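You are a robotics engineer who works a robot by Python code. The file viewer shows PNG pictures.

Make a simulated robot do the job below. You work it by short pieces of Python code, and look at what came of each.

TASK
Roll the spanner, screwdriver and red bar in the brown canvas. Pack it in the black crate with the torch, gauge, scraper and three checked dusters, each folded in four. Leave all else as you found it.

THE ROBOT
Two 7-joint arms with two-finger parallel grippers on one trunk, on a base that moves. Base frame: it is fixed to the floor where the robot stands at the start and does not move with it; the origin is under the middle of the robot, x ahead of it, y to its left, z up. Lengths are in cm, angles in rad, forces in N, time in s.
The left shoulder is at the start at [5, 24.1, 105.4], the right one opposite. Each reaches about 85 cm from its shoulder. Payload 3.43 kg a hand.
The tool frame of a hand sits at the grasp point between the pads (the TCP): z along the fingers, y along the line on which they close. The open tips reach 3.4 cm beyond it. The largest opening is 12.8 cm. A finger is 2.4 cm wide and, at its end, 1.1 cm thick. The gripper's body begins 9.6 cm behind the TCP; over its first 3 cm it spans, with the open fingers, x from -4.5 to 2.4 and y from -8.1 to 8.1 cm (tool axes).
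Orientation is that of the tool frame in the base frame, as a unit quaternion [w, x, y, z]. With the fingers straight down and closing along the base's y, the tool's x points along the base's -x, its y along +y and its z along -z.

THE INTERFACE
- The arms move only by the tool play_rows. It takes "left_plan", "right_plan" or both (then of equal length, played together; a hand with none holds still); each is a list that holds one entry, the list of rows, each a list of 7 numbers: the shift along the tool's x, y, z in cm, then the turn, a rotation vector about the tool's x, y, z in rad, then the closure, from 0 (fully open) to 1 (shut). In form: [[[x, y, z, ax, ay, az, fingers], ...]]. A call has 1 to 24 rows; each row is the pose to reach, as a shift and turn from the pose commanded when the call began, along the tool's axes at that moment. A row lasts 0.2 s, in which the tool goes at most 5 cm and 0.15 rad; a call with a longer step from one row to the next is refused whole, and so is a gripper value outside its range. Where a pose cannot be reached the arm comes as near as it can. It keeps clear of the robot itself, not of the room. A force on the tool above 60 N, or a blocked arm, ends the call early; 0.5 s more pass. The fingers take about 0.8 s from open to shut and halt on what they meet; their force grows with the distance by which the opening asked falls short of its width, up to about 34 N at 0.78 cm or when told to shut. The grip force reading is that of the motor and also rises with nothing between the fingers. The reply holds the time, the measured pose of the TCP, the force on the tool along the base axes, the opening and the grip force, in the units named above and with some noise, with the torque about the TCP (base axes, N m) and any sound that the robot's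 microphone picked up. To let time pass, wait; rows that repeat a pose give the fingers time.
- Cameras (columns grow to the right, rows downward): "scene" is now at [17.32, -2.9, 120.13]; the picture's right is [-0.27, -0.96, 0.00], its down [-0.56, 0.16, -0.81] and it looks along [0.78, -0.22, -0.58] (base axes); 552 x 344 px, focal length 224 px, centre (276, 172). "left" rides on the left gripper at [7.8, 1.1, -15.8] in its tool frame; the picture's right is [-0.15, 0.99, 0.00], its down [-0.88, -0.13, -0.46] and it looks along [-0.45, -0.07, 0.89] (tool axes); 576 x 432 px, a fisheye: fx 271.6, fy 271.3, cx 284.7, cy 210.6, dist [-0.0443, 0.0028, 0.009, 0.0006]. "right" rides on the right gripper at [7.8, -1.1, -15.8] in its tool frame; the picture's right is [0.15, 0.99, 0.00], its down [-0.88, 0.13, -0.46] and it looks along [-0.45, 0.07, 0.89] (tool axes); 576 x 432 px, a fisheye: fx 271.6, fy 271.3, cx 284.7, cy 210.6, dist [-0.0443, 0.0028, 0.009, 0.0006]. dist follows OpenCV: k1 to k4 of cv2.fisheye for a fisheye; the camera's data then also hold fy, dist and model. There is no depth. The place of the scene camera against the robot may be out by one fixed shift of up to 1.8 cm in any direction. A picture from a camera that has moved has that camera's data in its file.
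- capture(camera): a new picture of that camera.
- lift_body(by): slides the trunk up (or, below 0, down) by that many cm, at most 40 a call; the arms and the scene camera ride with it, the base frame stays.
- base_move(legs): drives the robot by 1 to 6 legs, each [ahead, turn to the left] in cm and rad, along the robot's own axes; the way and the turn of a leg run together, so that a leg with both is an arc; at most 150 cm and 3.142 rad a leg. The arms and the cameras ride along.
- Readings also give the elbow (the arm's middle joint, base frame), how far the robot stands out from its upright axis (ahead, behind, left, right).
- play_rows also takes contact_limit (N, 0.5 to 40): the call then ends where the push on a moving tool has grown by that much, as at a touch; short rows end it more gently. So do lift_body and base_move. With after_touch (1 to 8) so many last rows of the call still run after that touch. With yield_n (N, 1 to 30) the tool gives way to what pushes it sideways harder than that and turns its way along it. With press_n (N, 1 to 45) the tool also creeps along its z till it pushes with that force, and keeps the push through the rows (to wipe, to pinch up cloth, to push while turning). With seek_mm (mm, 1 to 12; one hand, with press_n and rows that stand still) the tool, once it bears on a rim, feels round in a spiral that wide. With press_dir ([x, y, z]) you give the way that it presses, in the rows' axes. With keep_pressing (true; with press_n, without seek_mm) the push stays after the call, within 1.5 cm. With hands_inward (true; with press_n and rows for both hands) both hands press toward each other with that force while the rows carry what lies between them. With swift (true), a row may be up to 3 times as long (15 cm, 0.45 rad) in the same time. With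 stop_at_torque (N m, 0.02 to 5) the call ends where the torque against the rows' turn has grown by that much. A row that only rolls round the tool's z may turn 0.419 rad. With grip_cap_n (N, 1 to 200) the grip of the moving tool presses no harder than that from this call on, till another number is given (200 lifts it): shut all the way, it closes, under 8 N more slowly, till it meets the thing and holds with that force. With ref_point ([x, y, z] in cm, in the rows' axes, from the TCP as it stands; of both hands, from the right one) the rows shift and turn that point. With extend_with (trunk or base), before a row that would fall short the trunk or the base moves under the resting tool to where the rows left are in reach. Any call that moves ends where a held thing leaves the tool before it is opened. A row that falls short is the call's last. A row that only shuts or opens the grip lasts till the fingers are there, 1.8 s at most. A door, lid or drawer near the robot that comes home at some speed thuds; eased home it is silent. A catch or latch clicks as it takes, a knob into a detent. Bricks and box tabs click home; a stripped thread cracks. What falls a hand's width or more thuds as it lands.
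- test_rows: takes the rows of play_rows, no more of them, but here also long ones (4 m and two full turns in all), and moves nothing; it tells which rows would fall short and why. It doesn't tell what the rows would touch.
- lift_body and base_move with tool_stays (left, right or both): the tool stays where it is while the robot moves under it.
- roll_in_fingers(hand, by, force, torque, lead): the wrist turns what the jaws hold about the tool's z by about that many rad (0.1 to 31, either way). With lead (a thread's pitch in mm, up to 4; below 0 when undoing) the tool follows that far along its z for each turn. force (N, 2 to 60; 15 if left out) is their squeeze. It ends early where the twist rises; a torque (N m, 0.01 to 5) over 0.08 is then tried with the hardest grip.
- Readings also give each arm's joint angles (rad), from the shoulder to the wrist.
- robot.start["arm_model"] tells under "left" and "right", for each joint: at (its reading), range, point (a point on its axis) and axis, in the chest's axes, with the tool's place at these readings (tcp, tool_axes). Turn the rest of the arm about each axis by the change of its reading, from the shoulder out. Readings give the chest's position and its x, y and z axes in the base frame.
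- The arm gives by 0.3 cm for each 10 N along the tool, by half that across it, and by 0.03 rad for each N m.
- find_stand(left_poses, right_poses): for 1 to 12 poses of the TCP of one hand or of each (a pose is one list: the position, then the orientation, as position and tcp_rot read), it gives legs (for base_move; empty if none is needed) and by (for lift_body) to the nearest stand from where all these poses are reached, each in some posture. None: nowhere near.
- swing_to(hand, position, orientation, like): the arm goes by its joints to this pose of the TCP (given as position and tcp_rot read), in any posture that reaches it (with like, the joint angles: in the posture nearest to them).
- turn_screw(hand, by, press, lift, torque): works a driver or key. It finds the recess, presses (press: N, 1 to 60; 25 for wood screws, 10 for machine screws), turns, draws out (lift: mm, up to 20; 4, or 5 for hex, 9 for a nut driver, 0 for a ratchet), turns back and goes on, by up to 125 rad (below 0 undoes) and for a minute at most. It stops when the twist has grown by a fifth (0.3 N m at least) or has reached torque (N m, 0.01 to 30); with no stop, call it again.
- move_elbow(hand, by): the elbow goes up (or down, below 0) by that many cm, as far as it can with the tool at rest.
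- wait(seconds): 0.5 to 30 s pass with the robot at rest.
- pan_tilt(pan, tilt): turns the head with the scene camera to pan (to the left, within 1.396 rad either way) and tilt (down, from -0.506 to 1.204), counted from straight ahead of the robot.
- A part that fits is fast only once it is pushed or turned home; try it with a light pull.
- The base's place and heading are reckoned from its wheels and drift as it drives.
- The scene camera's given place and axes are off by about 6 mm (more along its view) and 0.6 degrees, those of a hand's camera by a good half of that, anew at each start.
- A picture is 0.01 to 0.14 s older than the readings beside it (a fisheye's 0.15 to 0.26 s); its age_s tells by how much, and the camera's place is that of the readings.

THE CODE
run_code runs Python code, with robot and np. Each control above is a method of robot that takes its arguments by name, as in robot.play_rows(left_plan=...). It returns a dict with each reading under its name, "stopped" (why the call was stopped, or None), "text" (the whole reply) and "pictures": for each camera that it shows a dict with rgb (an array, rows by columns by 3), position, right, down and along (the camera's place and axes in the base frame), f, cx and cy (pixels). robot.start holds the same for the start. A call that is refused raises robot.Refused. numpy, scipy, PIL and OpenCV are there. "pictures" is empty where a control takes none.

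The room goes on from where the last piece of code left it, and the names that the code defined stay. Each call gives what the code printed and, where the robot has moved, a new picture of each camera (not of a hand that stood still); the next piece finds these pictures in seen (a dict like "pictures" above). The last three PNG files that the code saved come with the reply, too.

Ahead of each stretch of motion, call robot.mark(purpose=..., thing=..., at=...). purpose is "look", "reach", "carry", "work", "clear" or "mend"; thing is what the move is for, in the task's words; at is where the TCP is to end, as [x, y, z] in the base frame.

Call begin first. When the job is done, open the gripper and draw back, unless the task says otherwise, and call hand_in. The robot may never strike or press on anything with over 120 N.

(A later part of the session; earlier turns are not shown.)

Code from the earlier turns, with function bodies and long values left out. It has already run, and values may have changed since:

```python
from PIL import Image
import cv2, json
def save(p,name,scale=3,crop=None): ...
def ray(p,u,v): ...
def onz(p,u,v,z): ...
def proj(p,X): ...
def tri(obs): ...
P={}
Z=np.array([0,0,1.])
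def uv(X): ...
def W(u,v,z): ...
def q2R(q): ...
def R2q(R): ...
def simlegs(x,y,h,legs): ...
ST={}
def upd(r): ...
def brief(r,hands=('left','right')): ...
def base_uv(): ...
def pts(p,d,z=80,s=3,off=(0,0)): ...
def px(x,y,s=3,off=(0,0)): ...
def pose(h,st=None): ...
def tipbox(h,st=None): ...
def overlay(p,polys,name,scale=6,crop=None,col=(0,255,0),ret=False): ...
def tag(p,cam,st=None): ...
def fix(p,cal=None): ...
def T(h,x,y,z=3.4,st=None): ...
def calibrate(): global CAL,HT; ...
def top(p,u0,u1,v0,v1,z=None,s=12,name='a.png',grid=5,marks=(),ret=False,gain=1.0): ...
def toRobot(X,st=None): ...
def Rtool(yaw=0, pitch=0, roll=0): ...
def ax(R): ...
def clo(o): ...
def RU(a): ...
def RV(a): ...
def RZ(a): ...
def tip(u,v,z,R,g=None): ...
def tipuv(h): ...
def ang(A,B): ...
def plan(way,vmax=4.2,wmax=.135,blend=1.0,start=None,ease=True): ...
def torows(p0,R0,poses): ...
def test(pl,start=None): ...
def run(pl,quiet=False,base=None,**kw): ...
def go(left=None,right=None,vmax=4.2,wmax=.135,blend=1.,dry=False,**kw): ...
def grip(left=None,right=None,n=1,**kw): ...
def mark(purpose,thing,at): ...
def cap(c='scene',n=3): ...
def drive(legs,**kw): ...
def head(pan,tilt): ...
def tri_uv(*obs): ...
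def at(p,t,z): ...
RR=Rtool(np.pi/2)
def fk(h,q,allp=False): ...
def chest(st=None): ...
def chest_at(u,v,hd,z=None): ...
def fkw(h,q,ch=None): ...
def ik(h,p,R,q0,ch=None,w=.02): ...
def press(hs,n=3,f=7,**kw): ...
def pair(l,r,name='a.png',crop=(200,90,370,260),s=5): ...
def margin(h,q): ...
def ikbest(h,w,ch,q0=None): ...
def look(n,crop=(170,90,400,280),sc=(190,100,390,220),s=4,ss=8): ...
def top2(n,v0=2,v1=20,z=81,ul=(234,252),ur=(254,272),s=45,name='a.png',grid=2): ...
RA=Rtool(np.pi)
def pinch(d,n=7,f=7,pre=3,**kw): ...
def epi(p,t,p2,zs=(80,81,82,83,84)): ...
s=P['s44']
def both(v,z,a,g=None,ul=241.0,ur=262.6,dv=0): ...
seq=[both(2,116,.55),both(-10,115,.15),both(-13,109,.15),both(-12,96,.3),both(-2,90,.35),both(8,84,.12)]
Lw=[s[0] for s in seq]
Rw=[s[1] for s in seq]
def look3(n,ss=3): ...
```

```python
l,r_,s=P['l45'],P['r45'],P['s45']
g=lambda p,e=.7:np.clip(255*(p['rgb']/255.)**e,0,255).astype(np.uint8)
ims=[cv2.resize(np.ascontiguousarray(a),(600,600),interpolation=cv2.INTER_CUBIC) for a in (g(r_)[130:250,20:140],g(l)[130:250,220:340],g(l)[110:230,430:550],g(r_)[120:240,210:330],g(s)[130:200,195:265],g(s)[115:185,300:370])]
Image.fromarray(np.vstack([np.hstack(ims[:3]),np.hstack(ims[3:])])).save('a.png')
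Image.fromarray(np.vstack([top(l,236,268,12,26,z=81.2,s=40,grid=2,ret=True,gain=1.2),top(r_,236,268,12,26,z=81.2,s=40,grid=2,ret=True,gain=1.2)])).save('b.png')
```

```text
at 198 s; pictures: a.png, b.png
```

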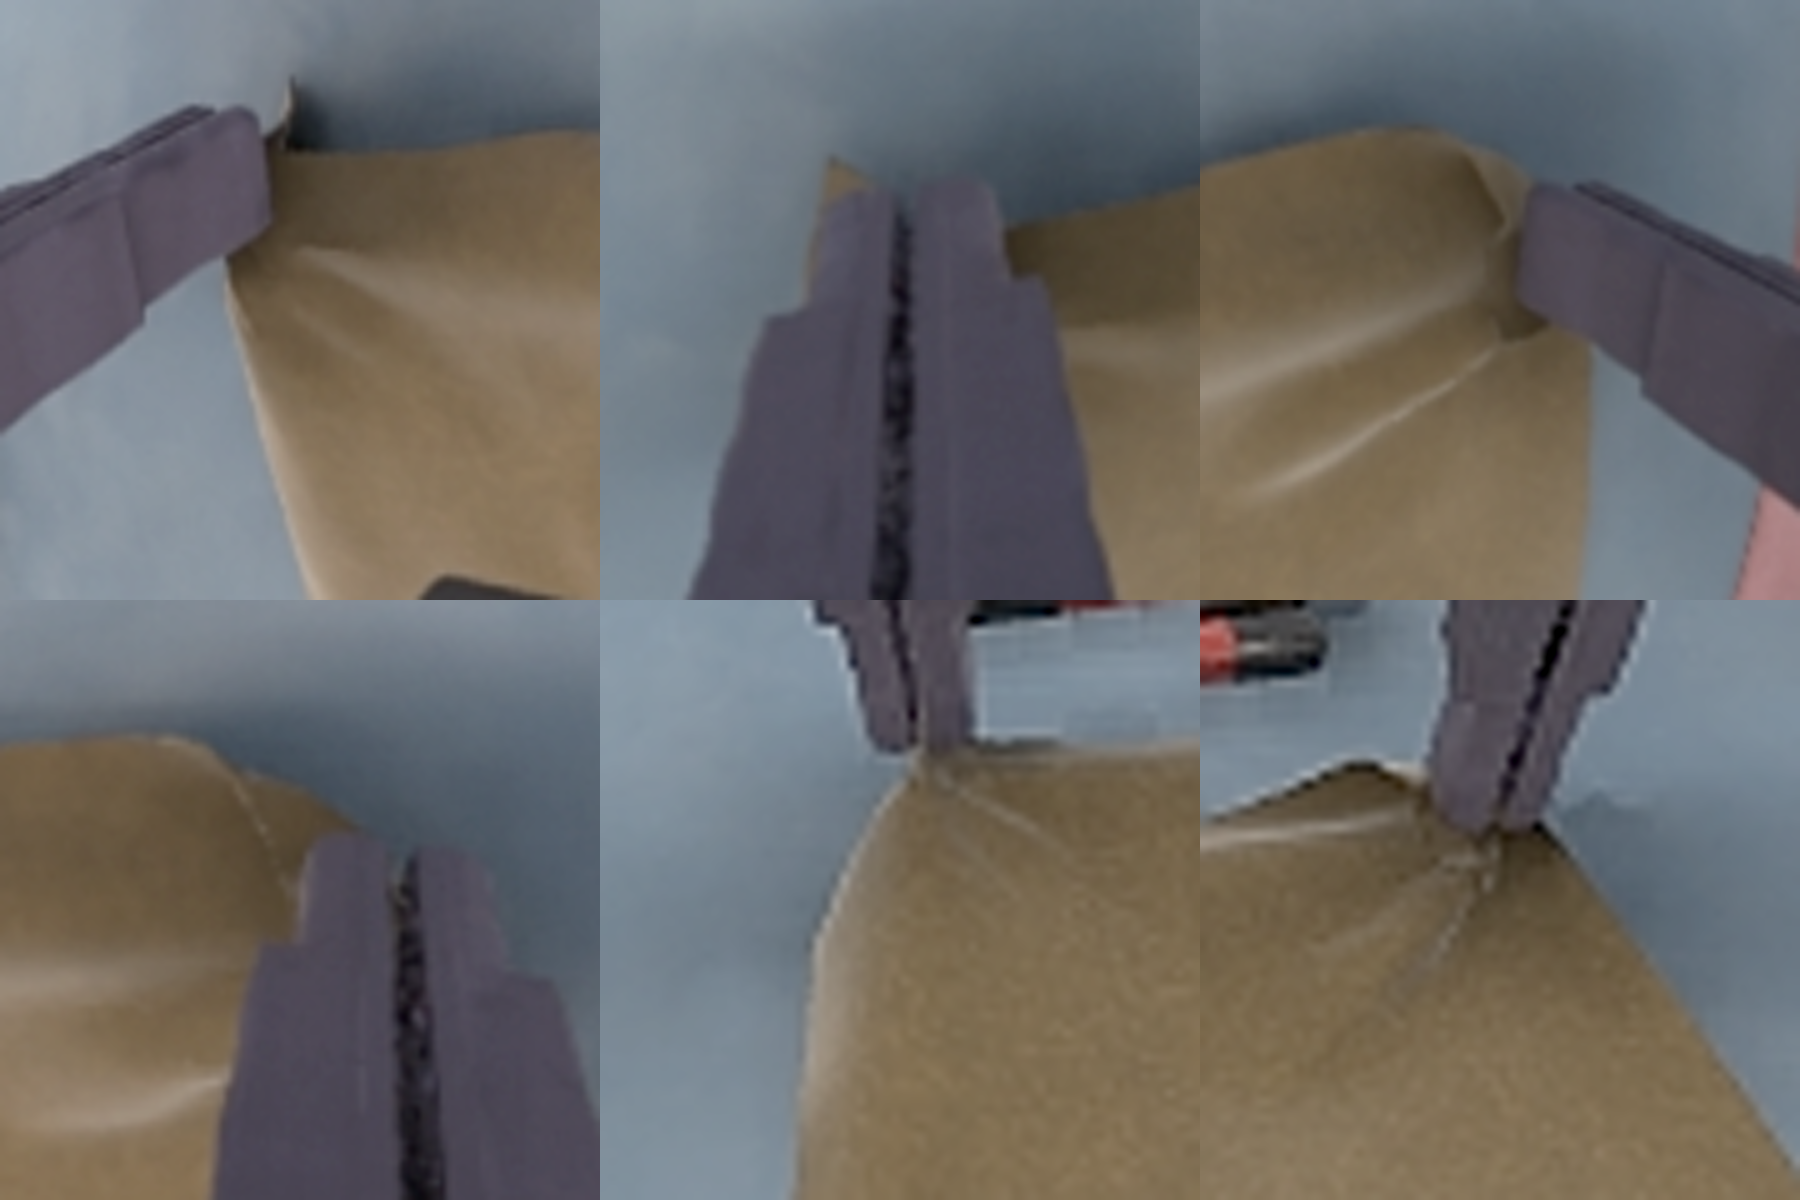

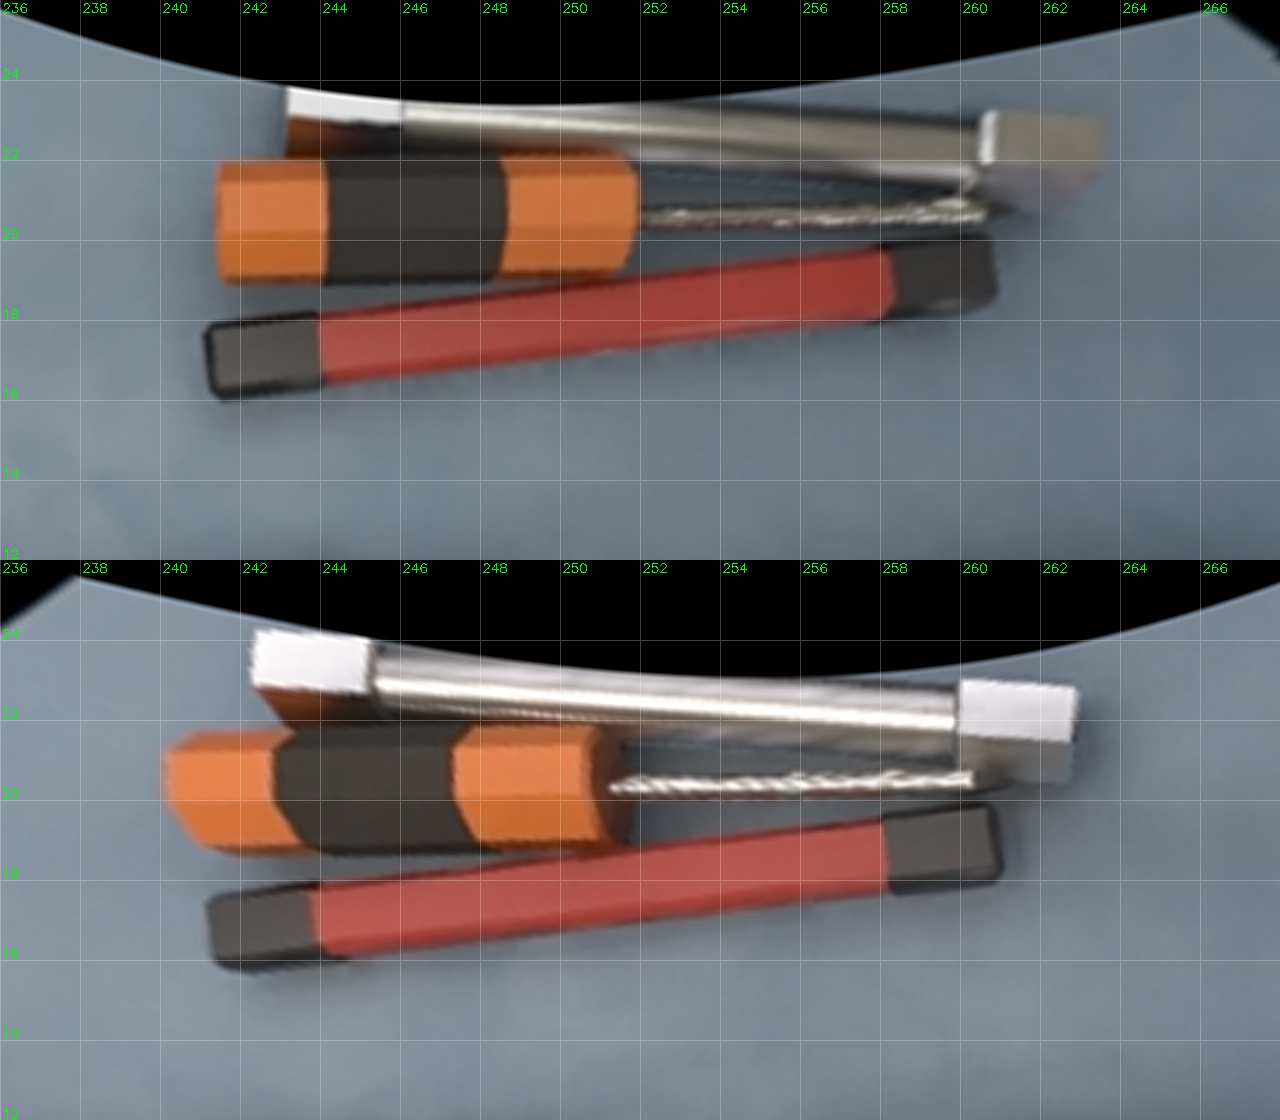

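```python
print(tri_uv((P['r45'],(78.6,145.6)),(P['l45'],(266.6,161.4))))
seq=[both(10,83.2,.08,ul=243.5,ur=265),both(11.8,81.2,0,ul=245,ur=266.3)]
Lw=[s[0] for s in seq];Rw=[s[1] for s in seq]
mark('mend','brown canvas',Lw[-1][0])
r=go(left=Lw,right=Rw,vmax=1.5)
look3(46)
```

```text
(array([239.68,   8.96,  80.1 ]), array([0.16, 0.16]))
t=199.1 stop=None
  left joints allow a turn about the tool's z of: [3.84, -2.094]
  right joints allow a turn about the tool's z of: [2.443, -3.491]
 left tip=[245.04  11.85  81.24] err=[0.05 0.05 0.04]/0.002 F=[0.09 0.03 0.8 ] open=0.16 grip=34.4 q=[ 1.8   0.12 -1.92  1.01 -1.21  1.44  0.92]
 right tip=[266.25  11.78  81.2 ] err=[-0.06 -0.01 -0.  ]/0.002 F=[-2.26 -0.5   2.1 ] open=0.24 grip=33.7 q=[ 1.8   0.34 -1.92  1.06 -1.25  1.45  0.57]
at 200 s; pictures: scene, right, left, b.png, a.png
```

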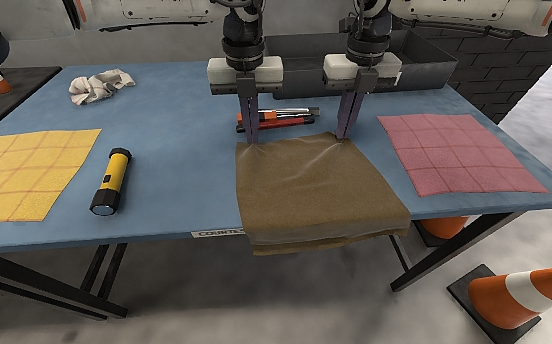

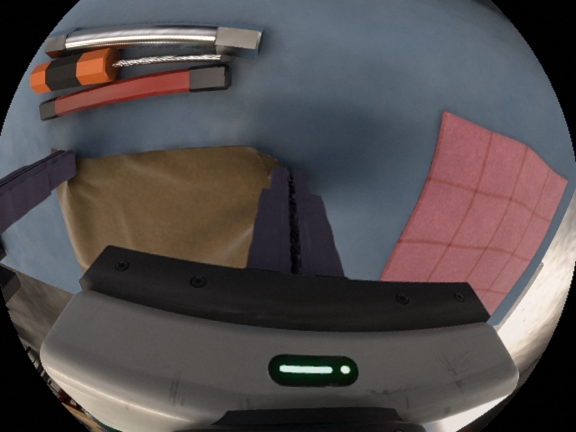

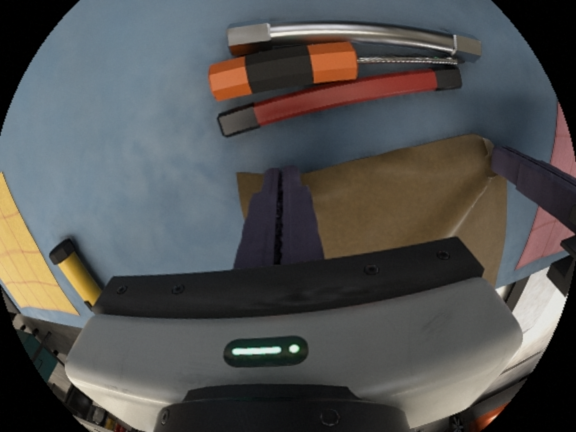

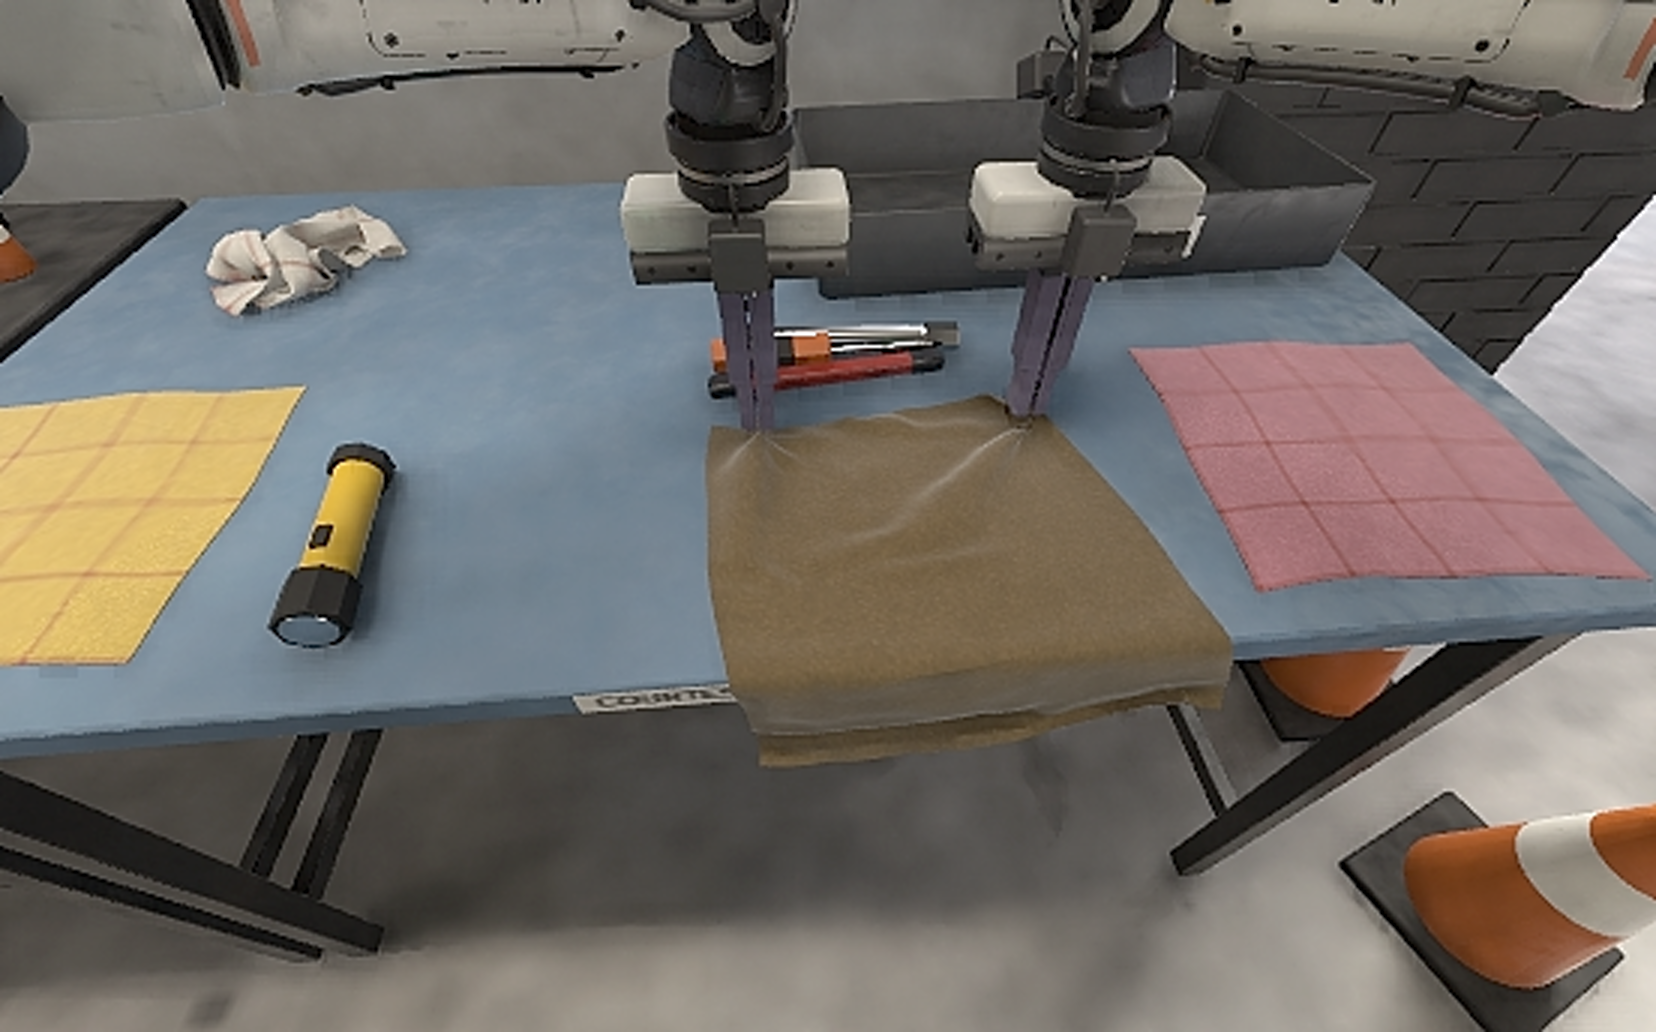

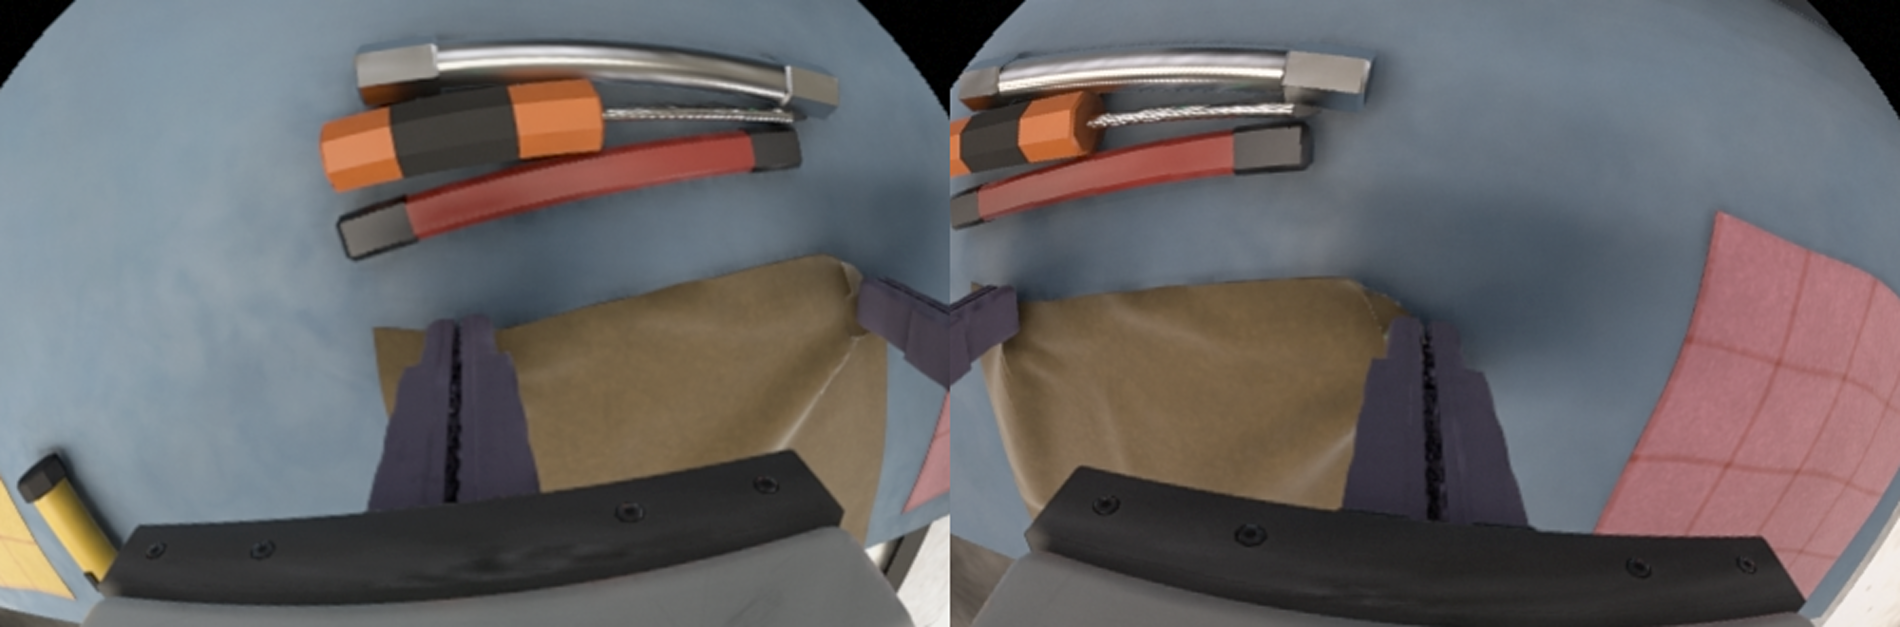

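```python
mark('clear','brown canvas',tip(266.3,11.8,88,RA)[0])
pl={}
for h in('left','right'):
    p,R=pose(h)
    pl[h]=[(p-Z*.5,R,1.),(p-Z*.9,R,1.),(p-Z*.9,R,1.)]+[(p-Z*.9,R,clo(o)) for o in(1,2,3,3.4,3.4)]
r=run(pl,press_n=4)
r=go(left=[tip(245,11.8,84,RA),tip(245,11,88,RA)],right=[tip(266.3,11.8,84,RA),tip(266.3,11,88,RA)],vmax=3)
look3(47)
```

```text
t=216.2 stop=None
  left_mean force: [-0.49, 1.19, 3.89]
  right_mean force: [-1.92, 0.77, 3.25]
  left joints allow a turn about the tool's z of: [3.84, -2.094]
  right joints allow a turn about the tool's z of: [2.443, -3.491]
 left tip=[244.98  11.81  80.19] err=[-0.07 -0.05 -0.15]/0.002 F=[-0.76  1.21  4.3 ] open=3.40 grip=0.1 q=[ 1.78  0.13 -1.92  1.03 -1.22  1.41  0.93]
 right tip=[266.27  11.76  80.26] err=[ 0.02 -0.03 -0.04]/0.005 F=[-1.87  0.17  3.8 ] open=3.44 grip=0.0 q=[ 1.79  0.34 -1.93  1.07 -1.26  1.43  0.58]
t=217.6 stop=None
  left joints allow a turn about the tool's z of: [3.84, -2.269]
  right joints allow a turn about the tool's z of: [2.618, -3.491]
 left tip=[245.03  11.05  87.85] err=[ 0.03  0.07 -0.15]/0.006 F=[0.53 0.3  0.4 ] open=3.44 grip=0.0 q=[ 1.9   0.12 -1.86  1.   -1.16  1.55  0.92]
 right tip=[266.29  11.02  87.89] err=[-0.01  0.05 -0.11]/0.009 F=[-1.78  0.21  0.9 ] open=3.44 grip=0.1 q=[ 1.9   0.35 -1.87  1.05 -1.21  1.57  0.56]
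at 218 s; pictures: scene, right, left, b.png, a.png
```

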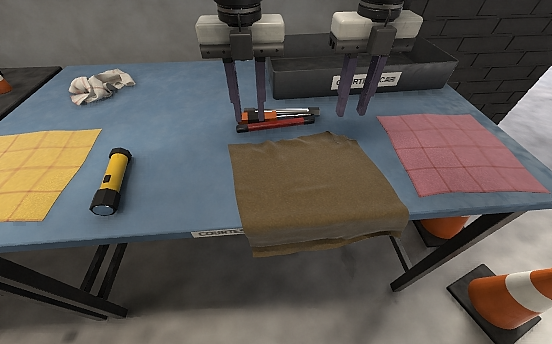

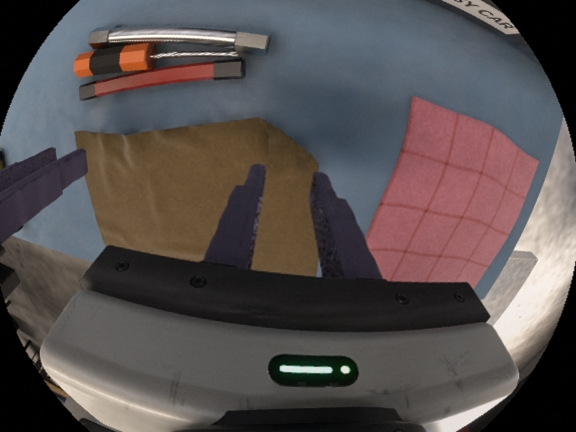

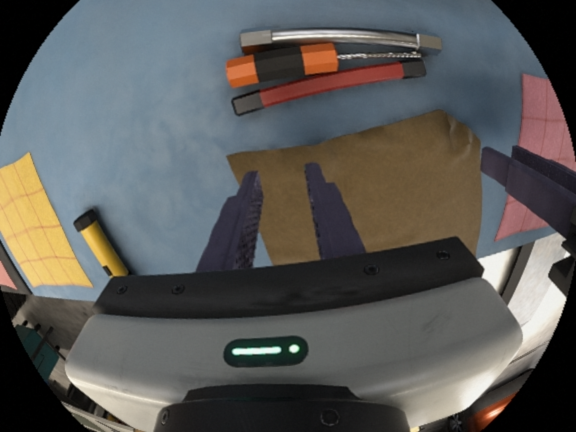

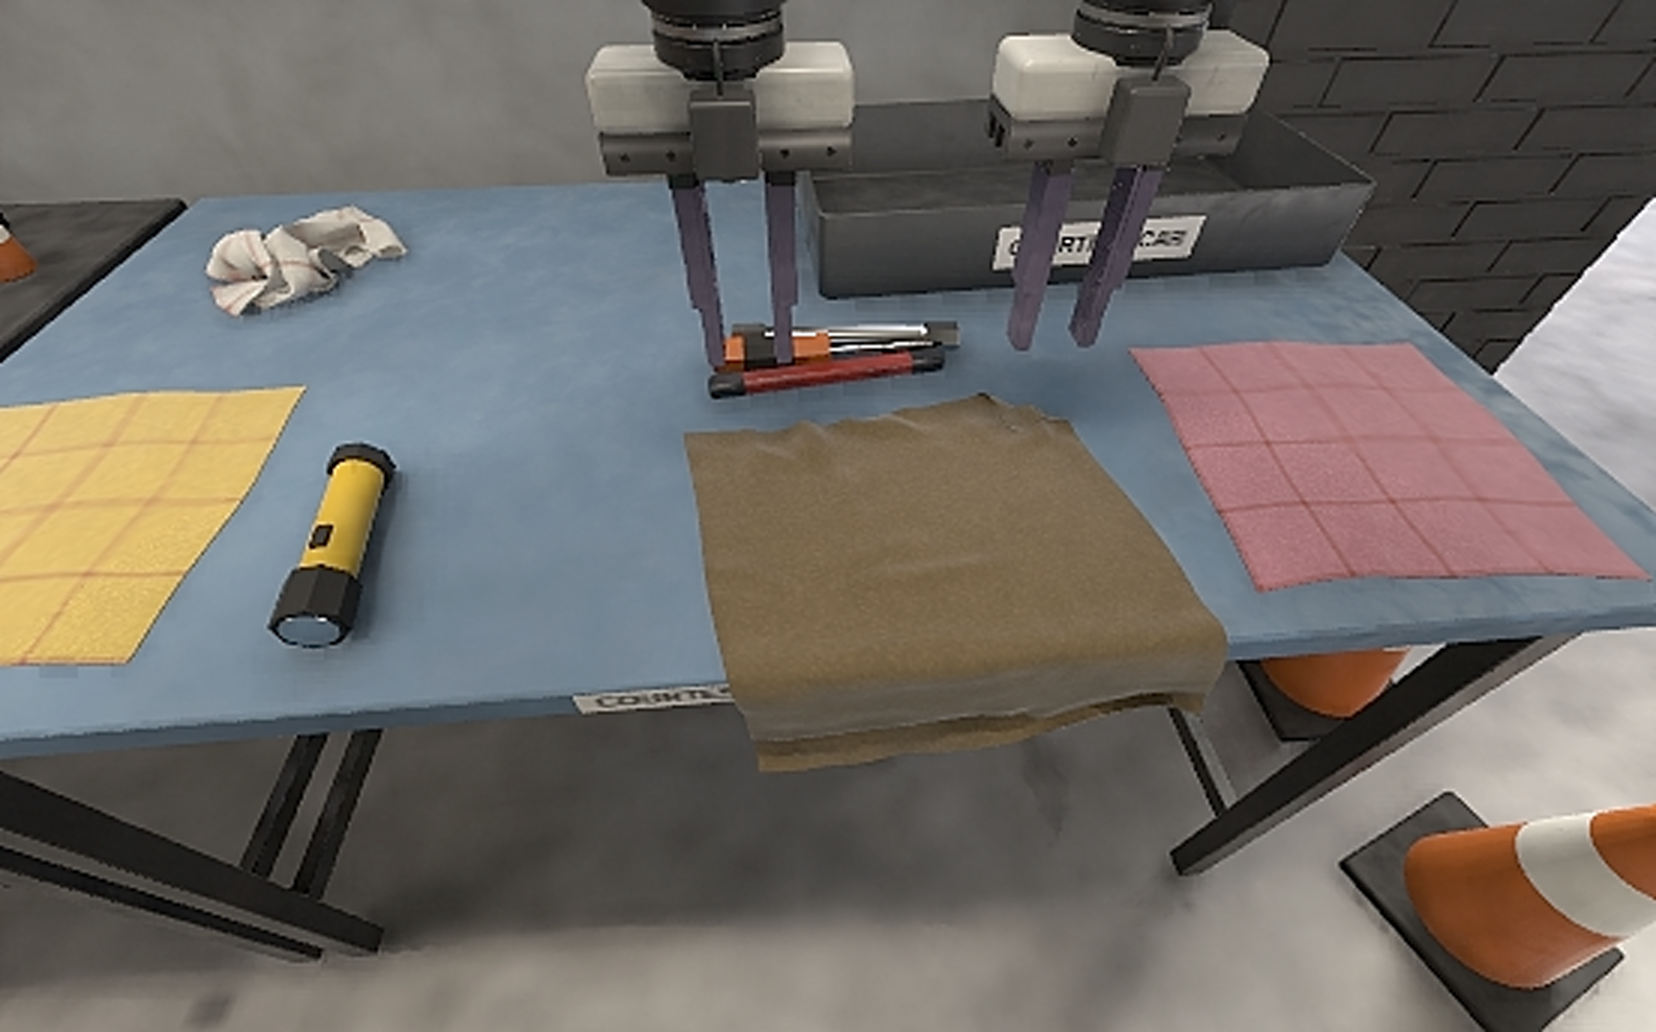

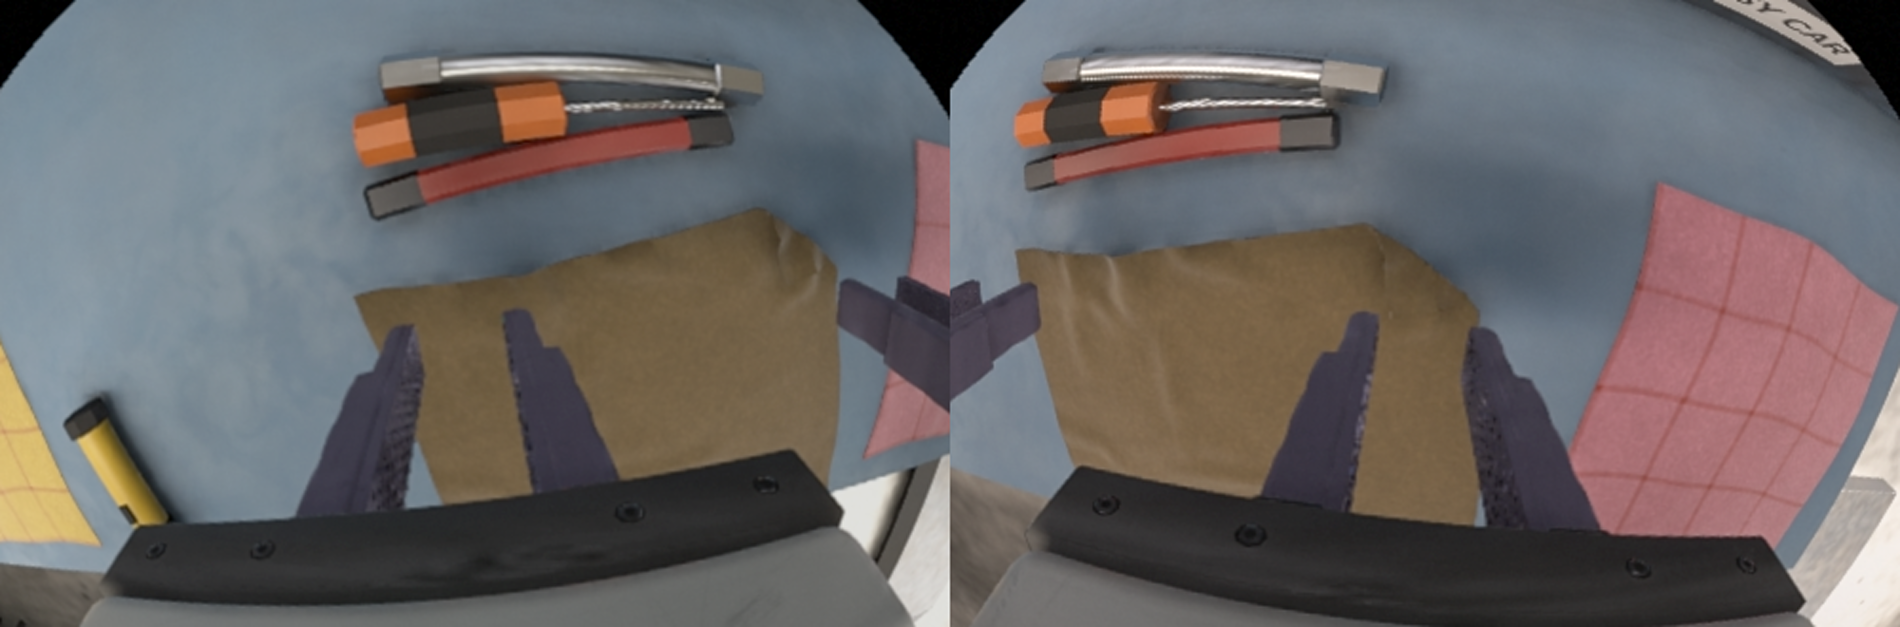

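```python
l,r_,s=P['l47'],P['r47'],P['s47']
top(s,232,280,-14,28,z=80.15,s=22,name='a.png',gain=1.3,grid=2)
Image.fromarray(np.vstack([top(l,236,274,6,26,z=81.2,s=36,grid=2,ret=True,gain=1.2),top(r_,236,274,6,26,z=80.2,s=36,grid=2,ret=True,gain=1.2)])).save('b.png')
```

```text
at 218 s; pictures: a.png, b.png
```

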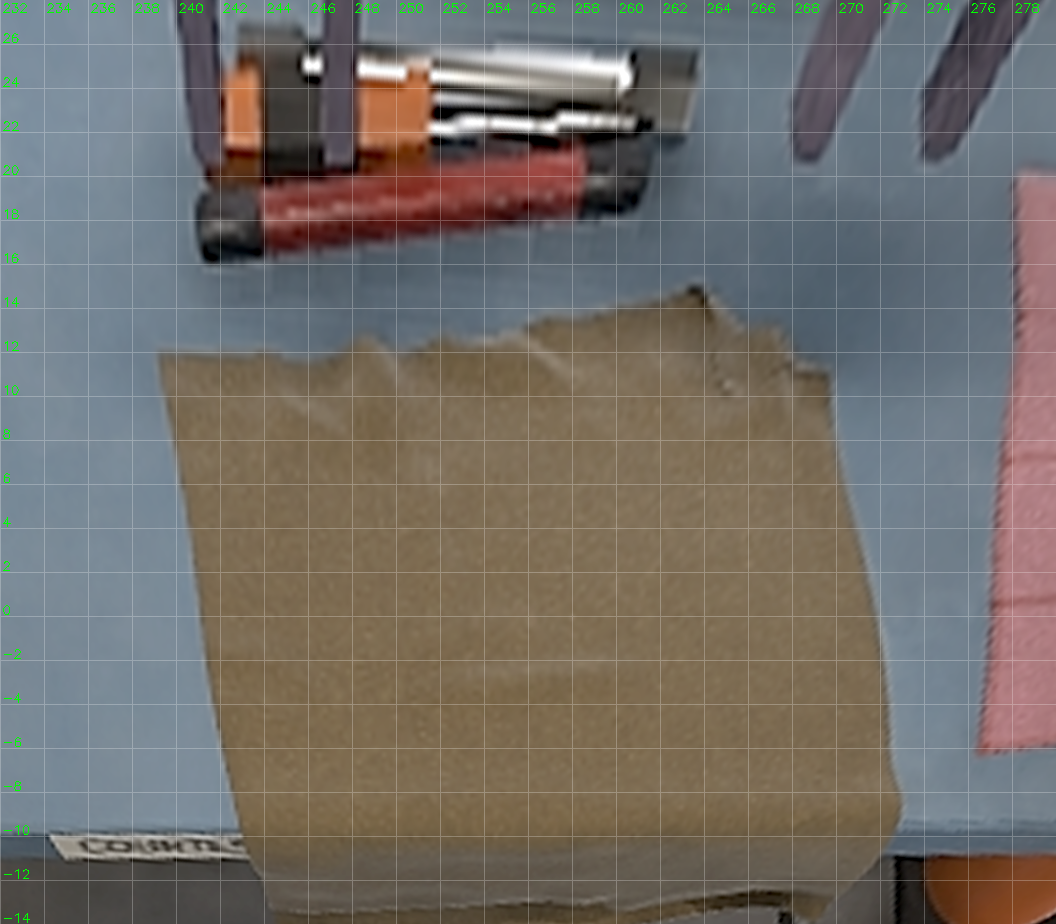

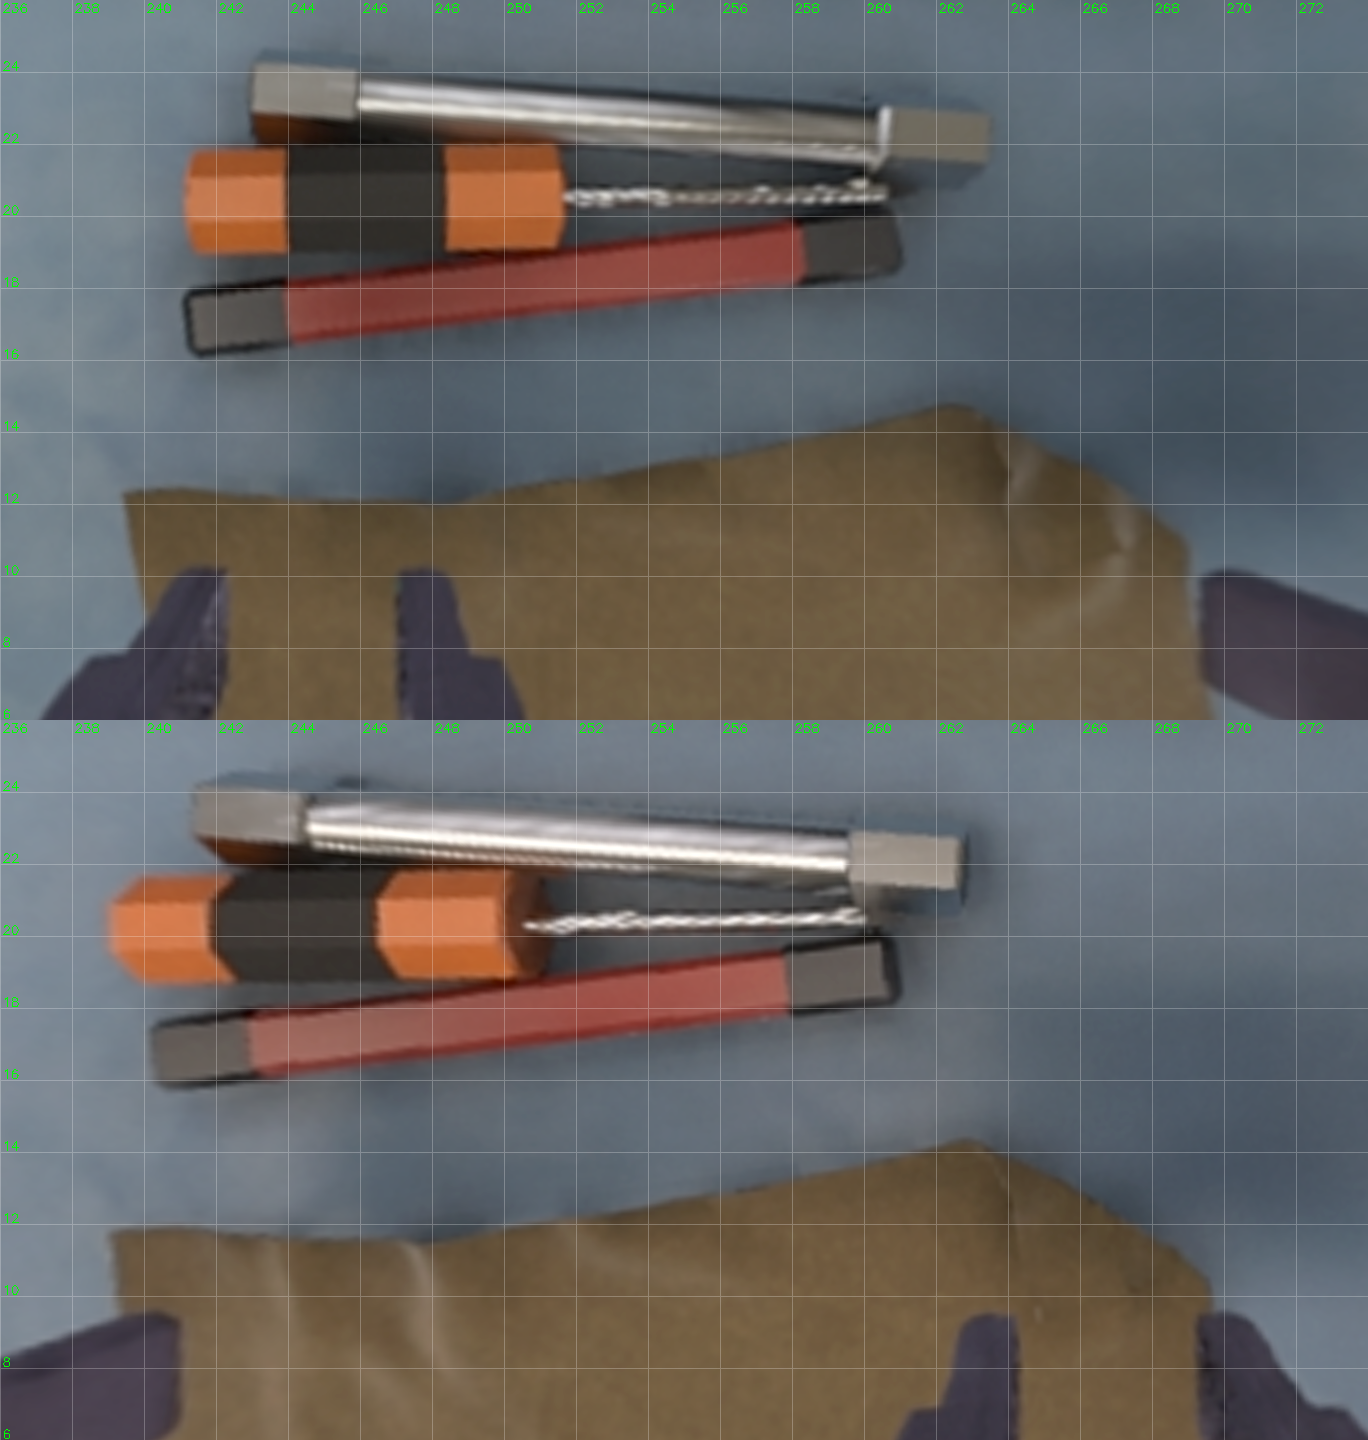

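```python
mark('reach','spanner, screwdriver and red bar',tip(249.8,20.4,85,RR)[0])
drive([[9,0]])
print(tipuv('left'),tipuv('right'))
Lw=[tip(236,16,90,RA),tip(230,12,91,RA)]
Rw=[tip(260,20,89,RZ(-.8)@RA,clo(6)),tip(249.8,20.4,85,RR,clo(8.8))]
go(left=Lw,right=Rw,dry=True)
```

```text
t=219.0 stop=None
base [245.55 -36.36   1.48] [68.0, 28.0, 33.0, 40.0]
[245.78  20.    87.83] [267.04  20.01  87.86]
14 rows; every row is in reach
at 219 s; pictures: scene, right, left
```

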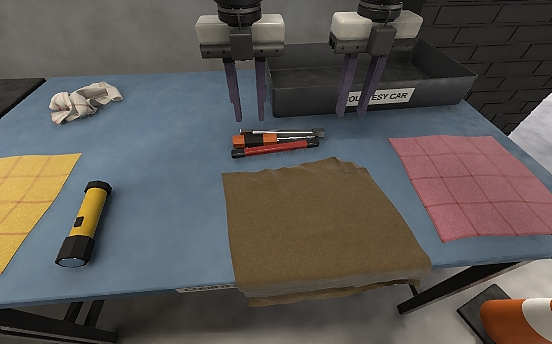

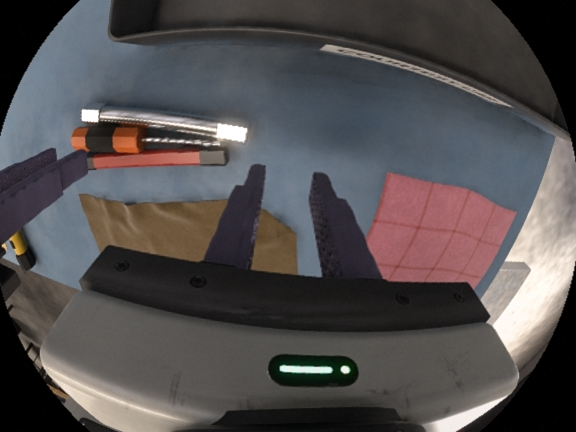

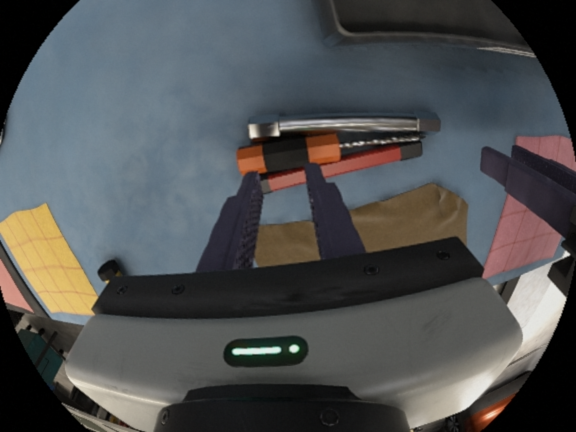

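```python
r=go(left=Lw,right=Rw,wmax=.145)
look3(48)
l,r_=P['l48'],P['r48']
Image.fromarray(np.vstack([top(l,236,274,8,28,z=81.2,s=32,grid=2,ret=True,gain=1.2),top(r_,236,274,8,28,z=81.2,s=32,grid=2,ret=True,gain=1.2)])).save('c.png')
```

```text
t=222.0 stop=None
  left joints allow a turn about the tool's z of: [4.014, -2.269]
  right joints allow a turn about the tool's z of: [0.698, -5.236]
 left tip=[229.98  12.06  91.05] err=[-0.03  0.06  0.05]/0.003 F=[ 1.26 -1.14  0.6 ] open=3.44 grip=0.0 q=[ 2.08  0.71 -1.85  1.68 -1.19  1.59  1.01]
 right tip=[249.74  20.44  84.96] err=[-0.07  0.05 -0.04]/0.004 F=[-1.32 -0.48  1.4 ] open=8.64 grip=0.1 q=[ 1.85 -0.12 -1.96  0.75 -1.07  1.51  2.27]
at 222 s; pictures: scene, right, left, b.png, a.png, c.png
```

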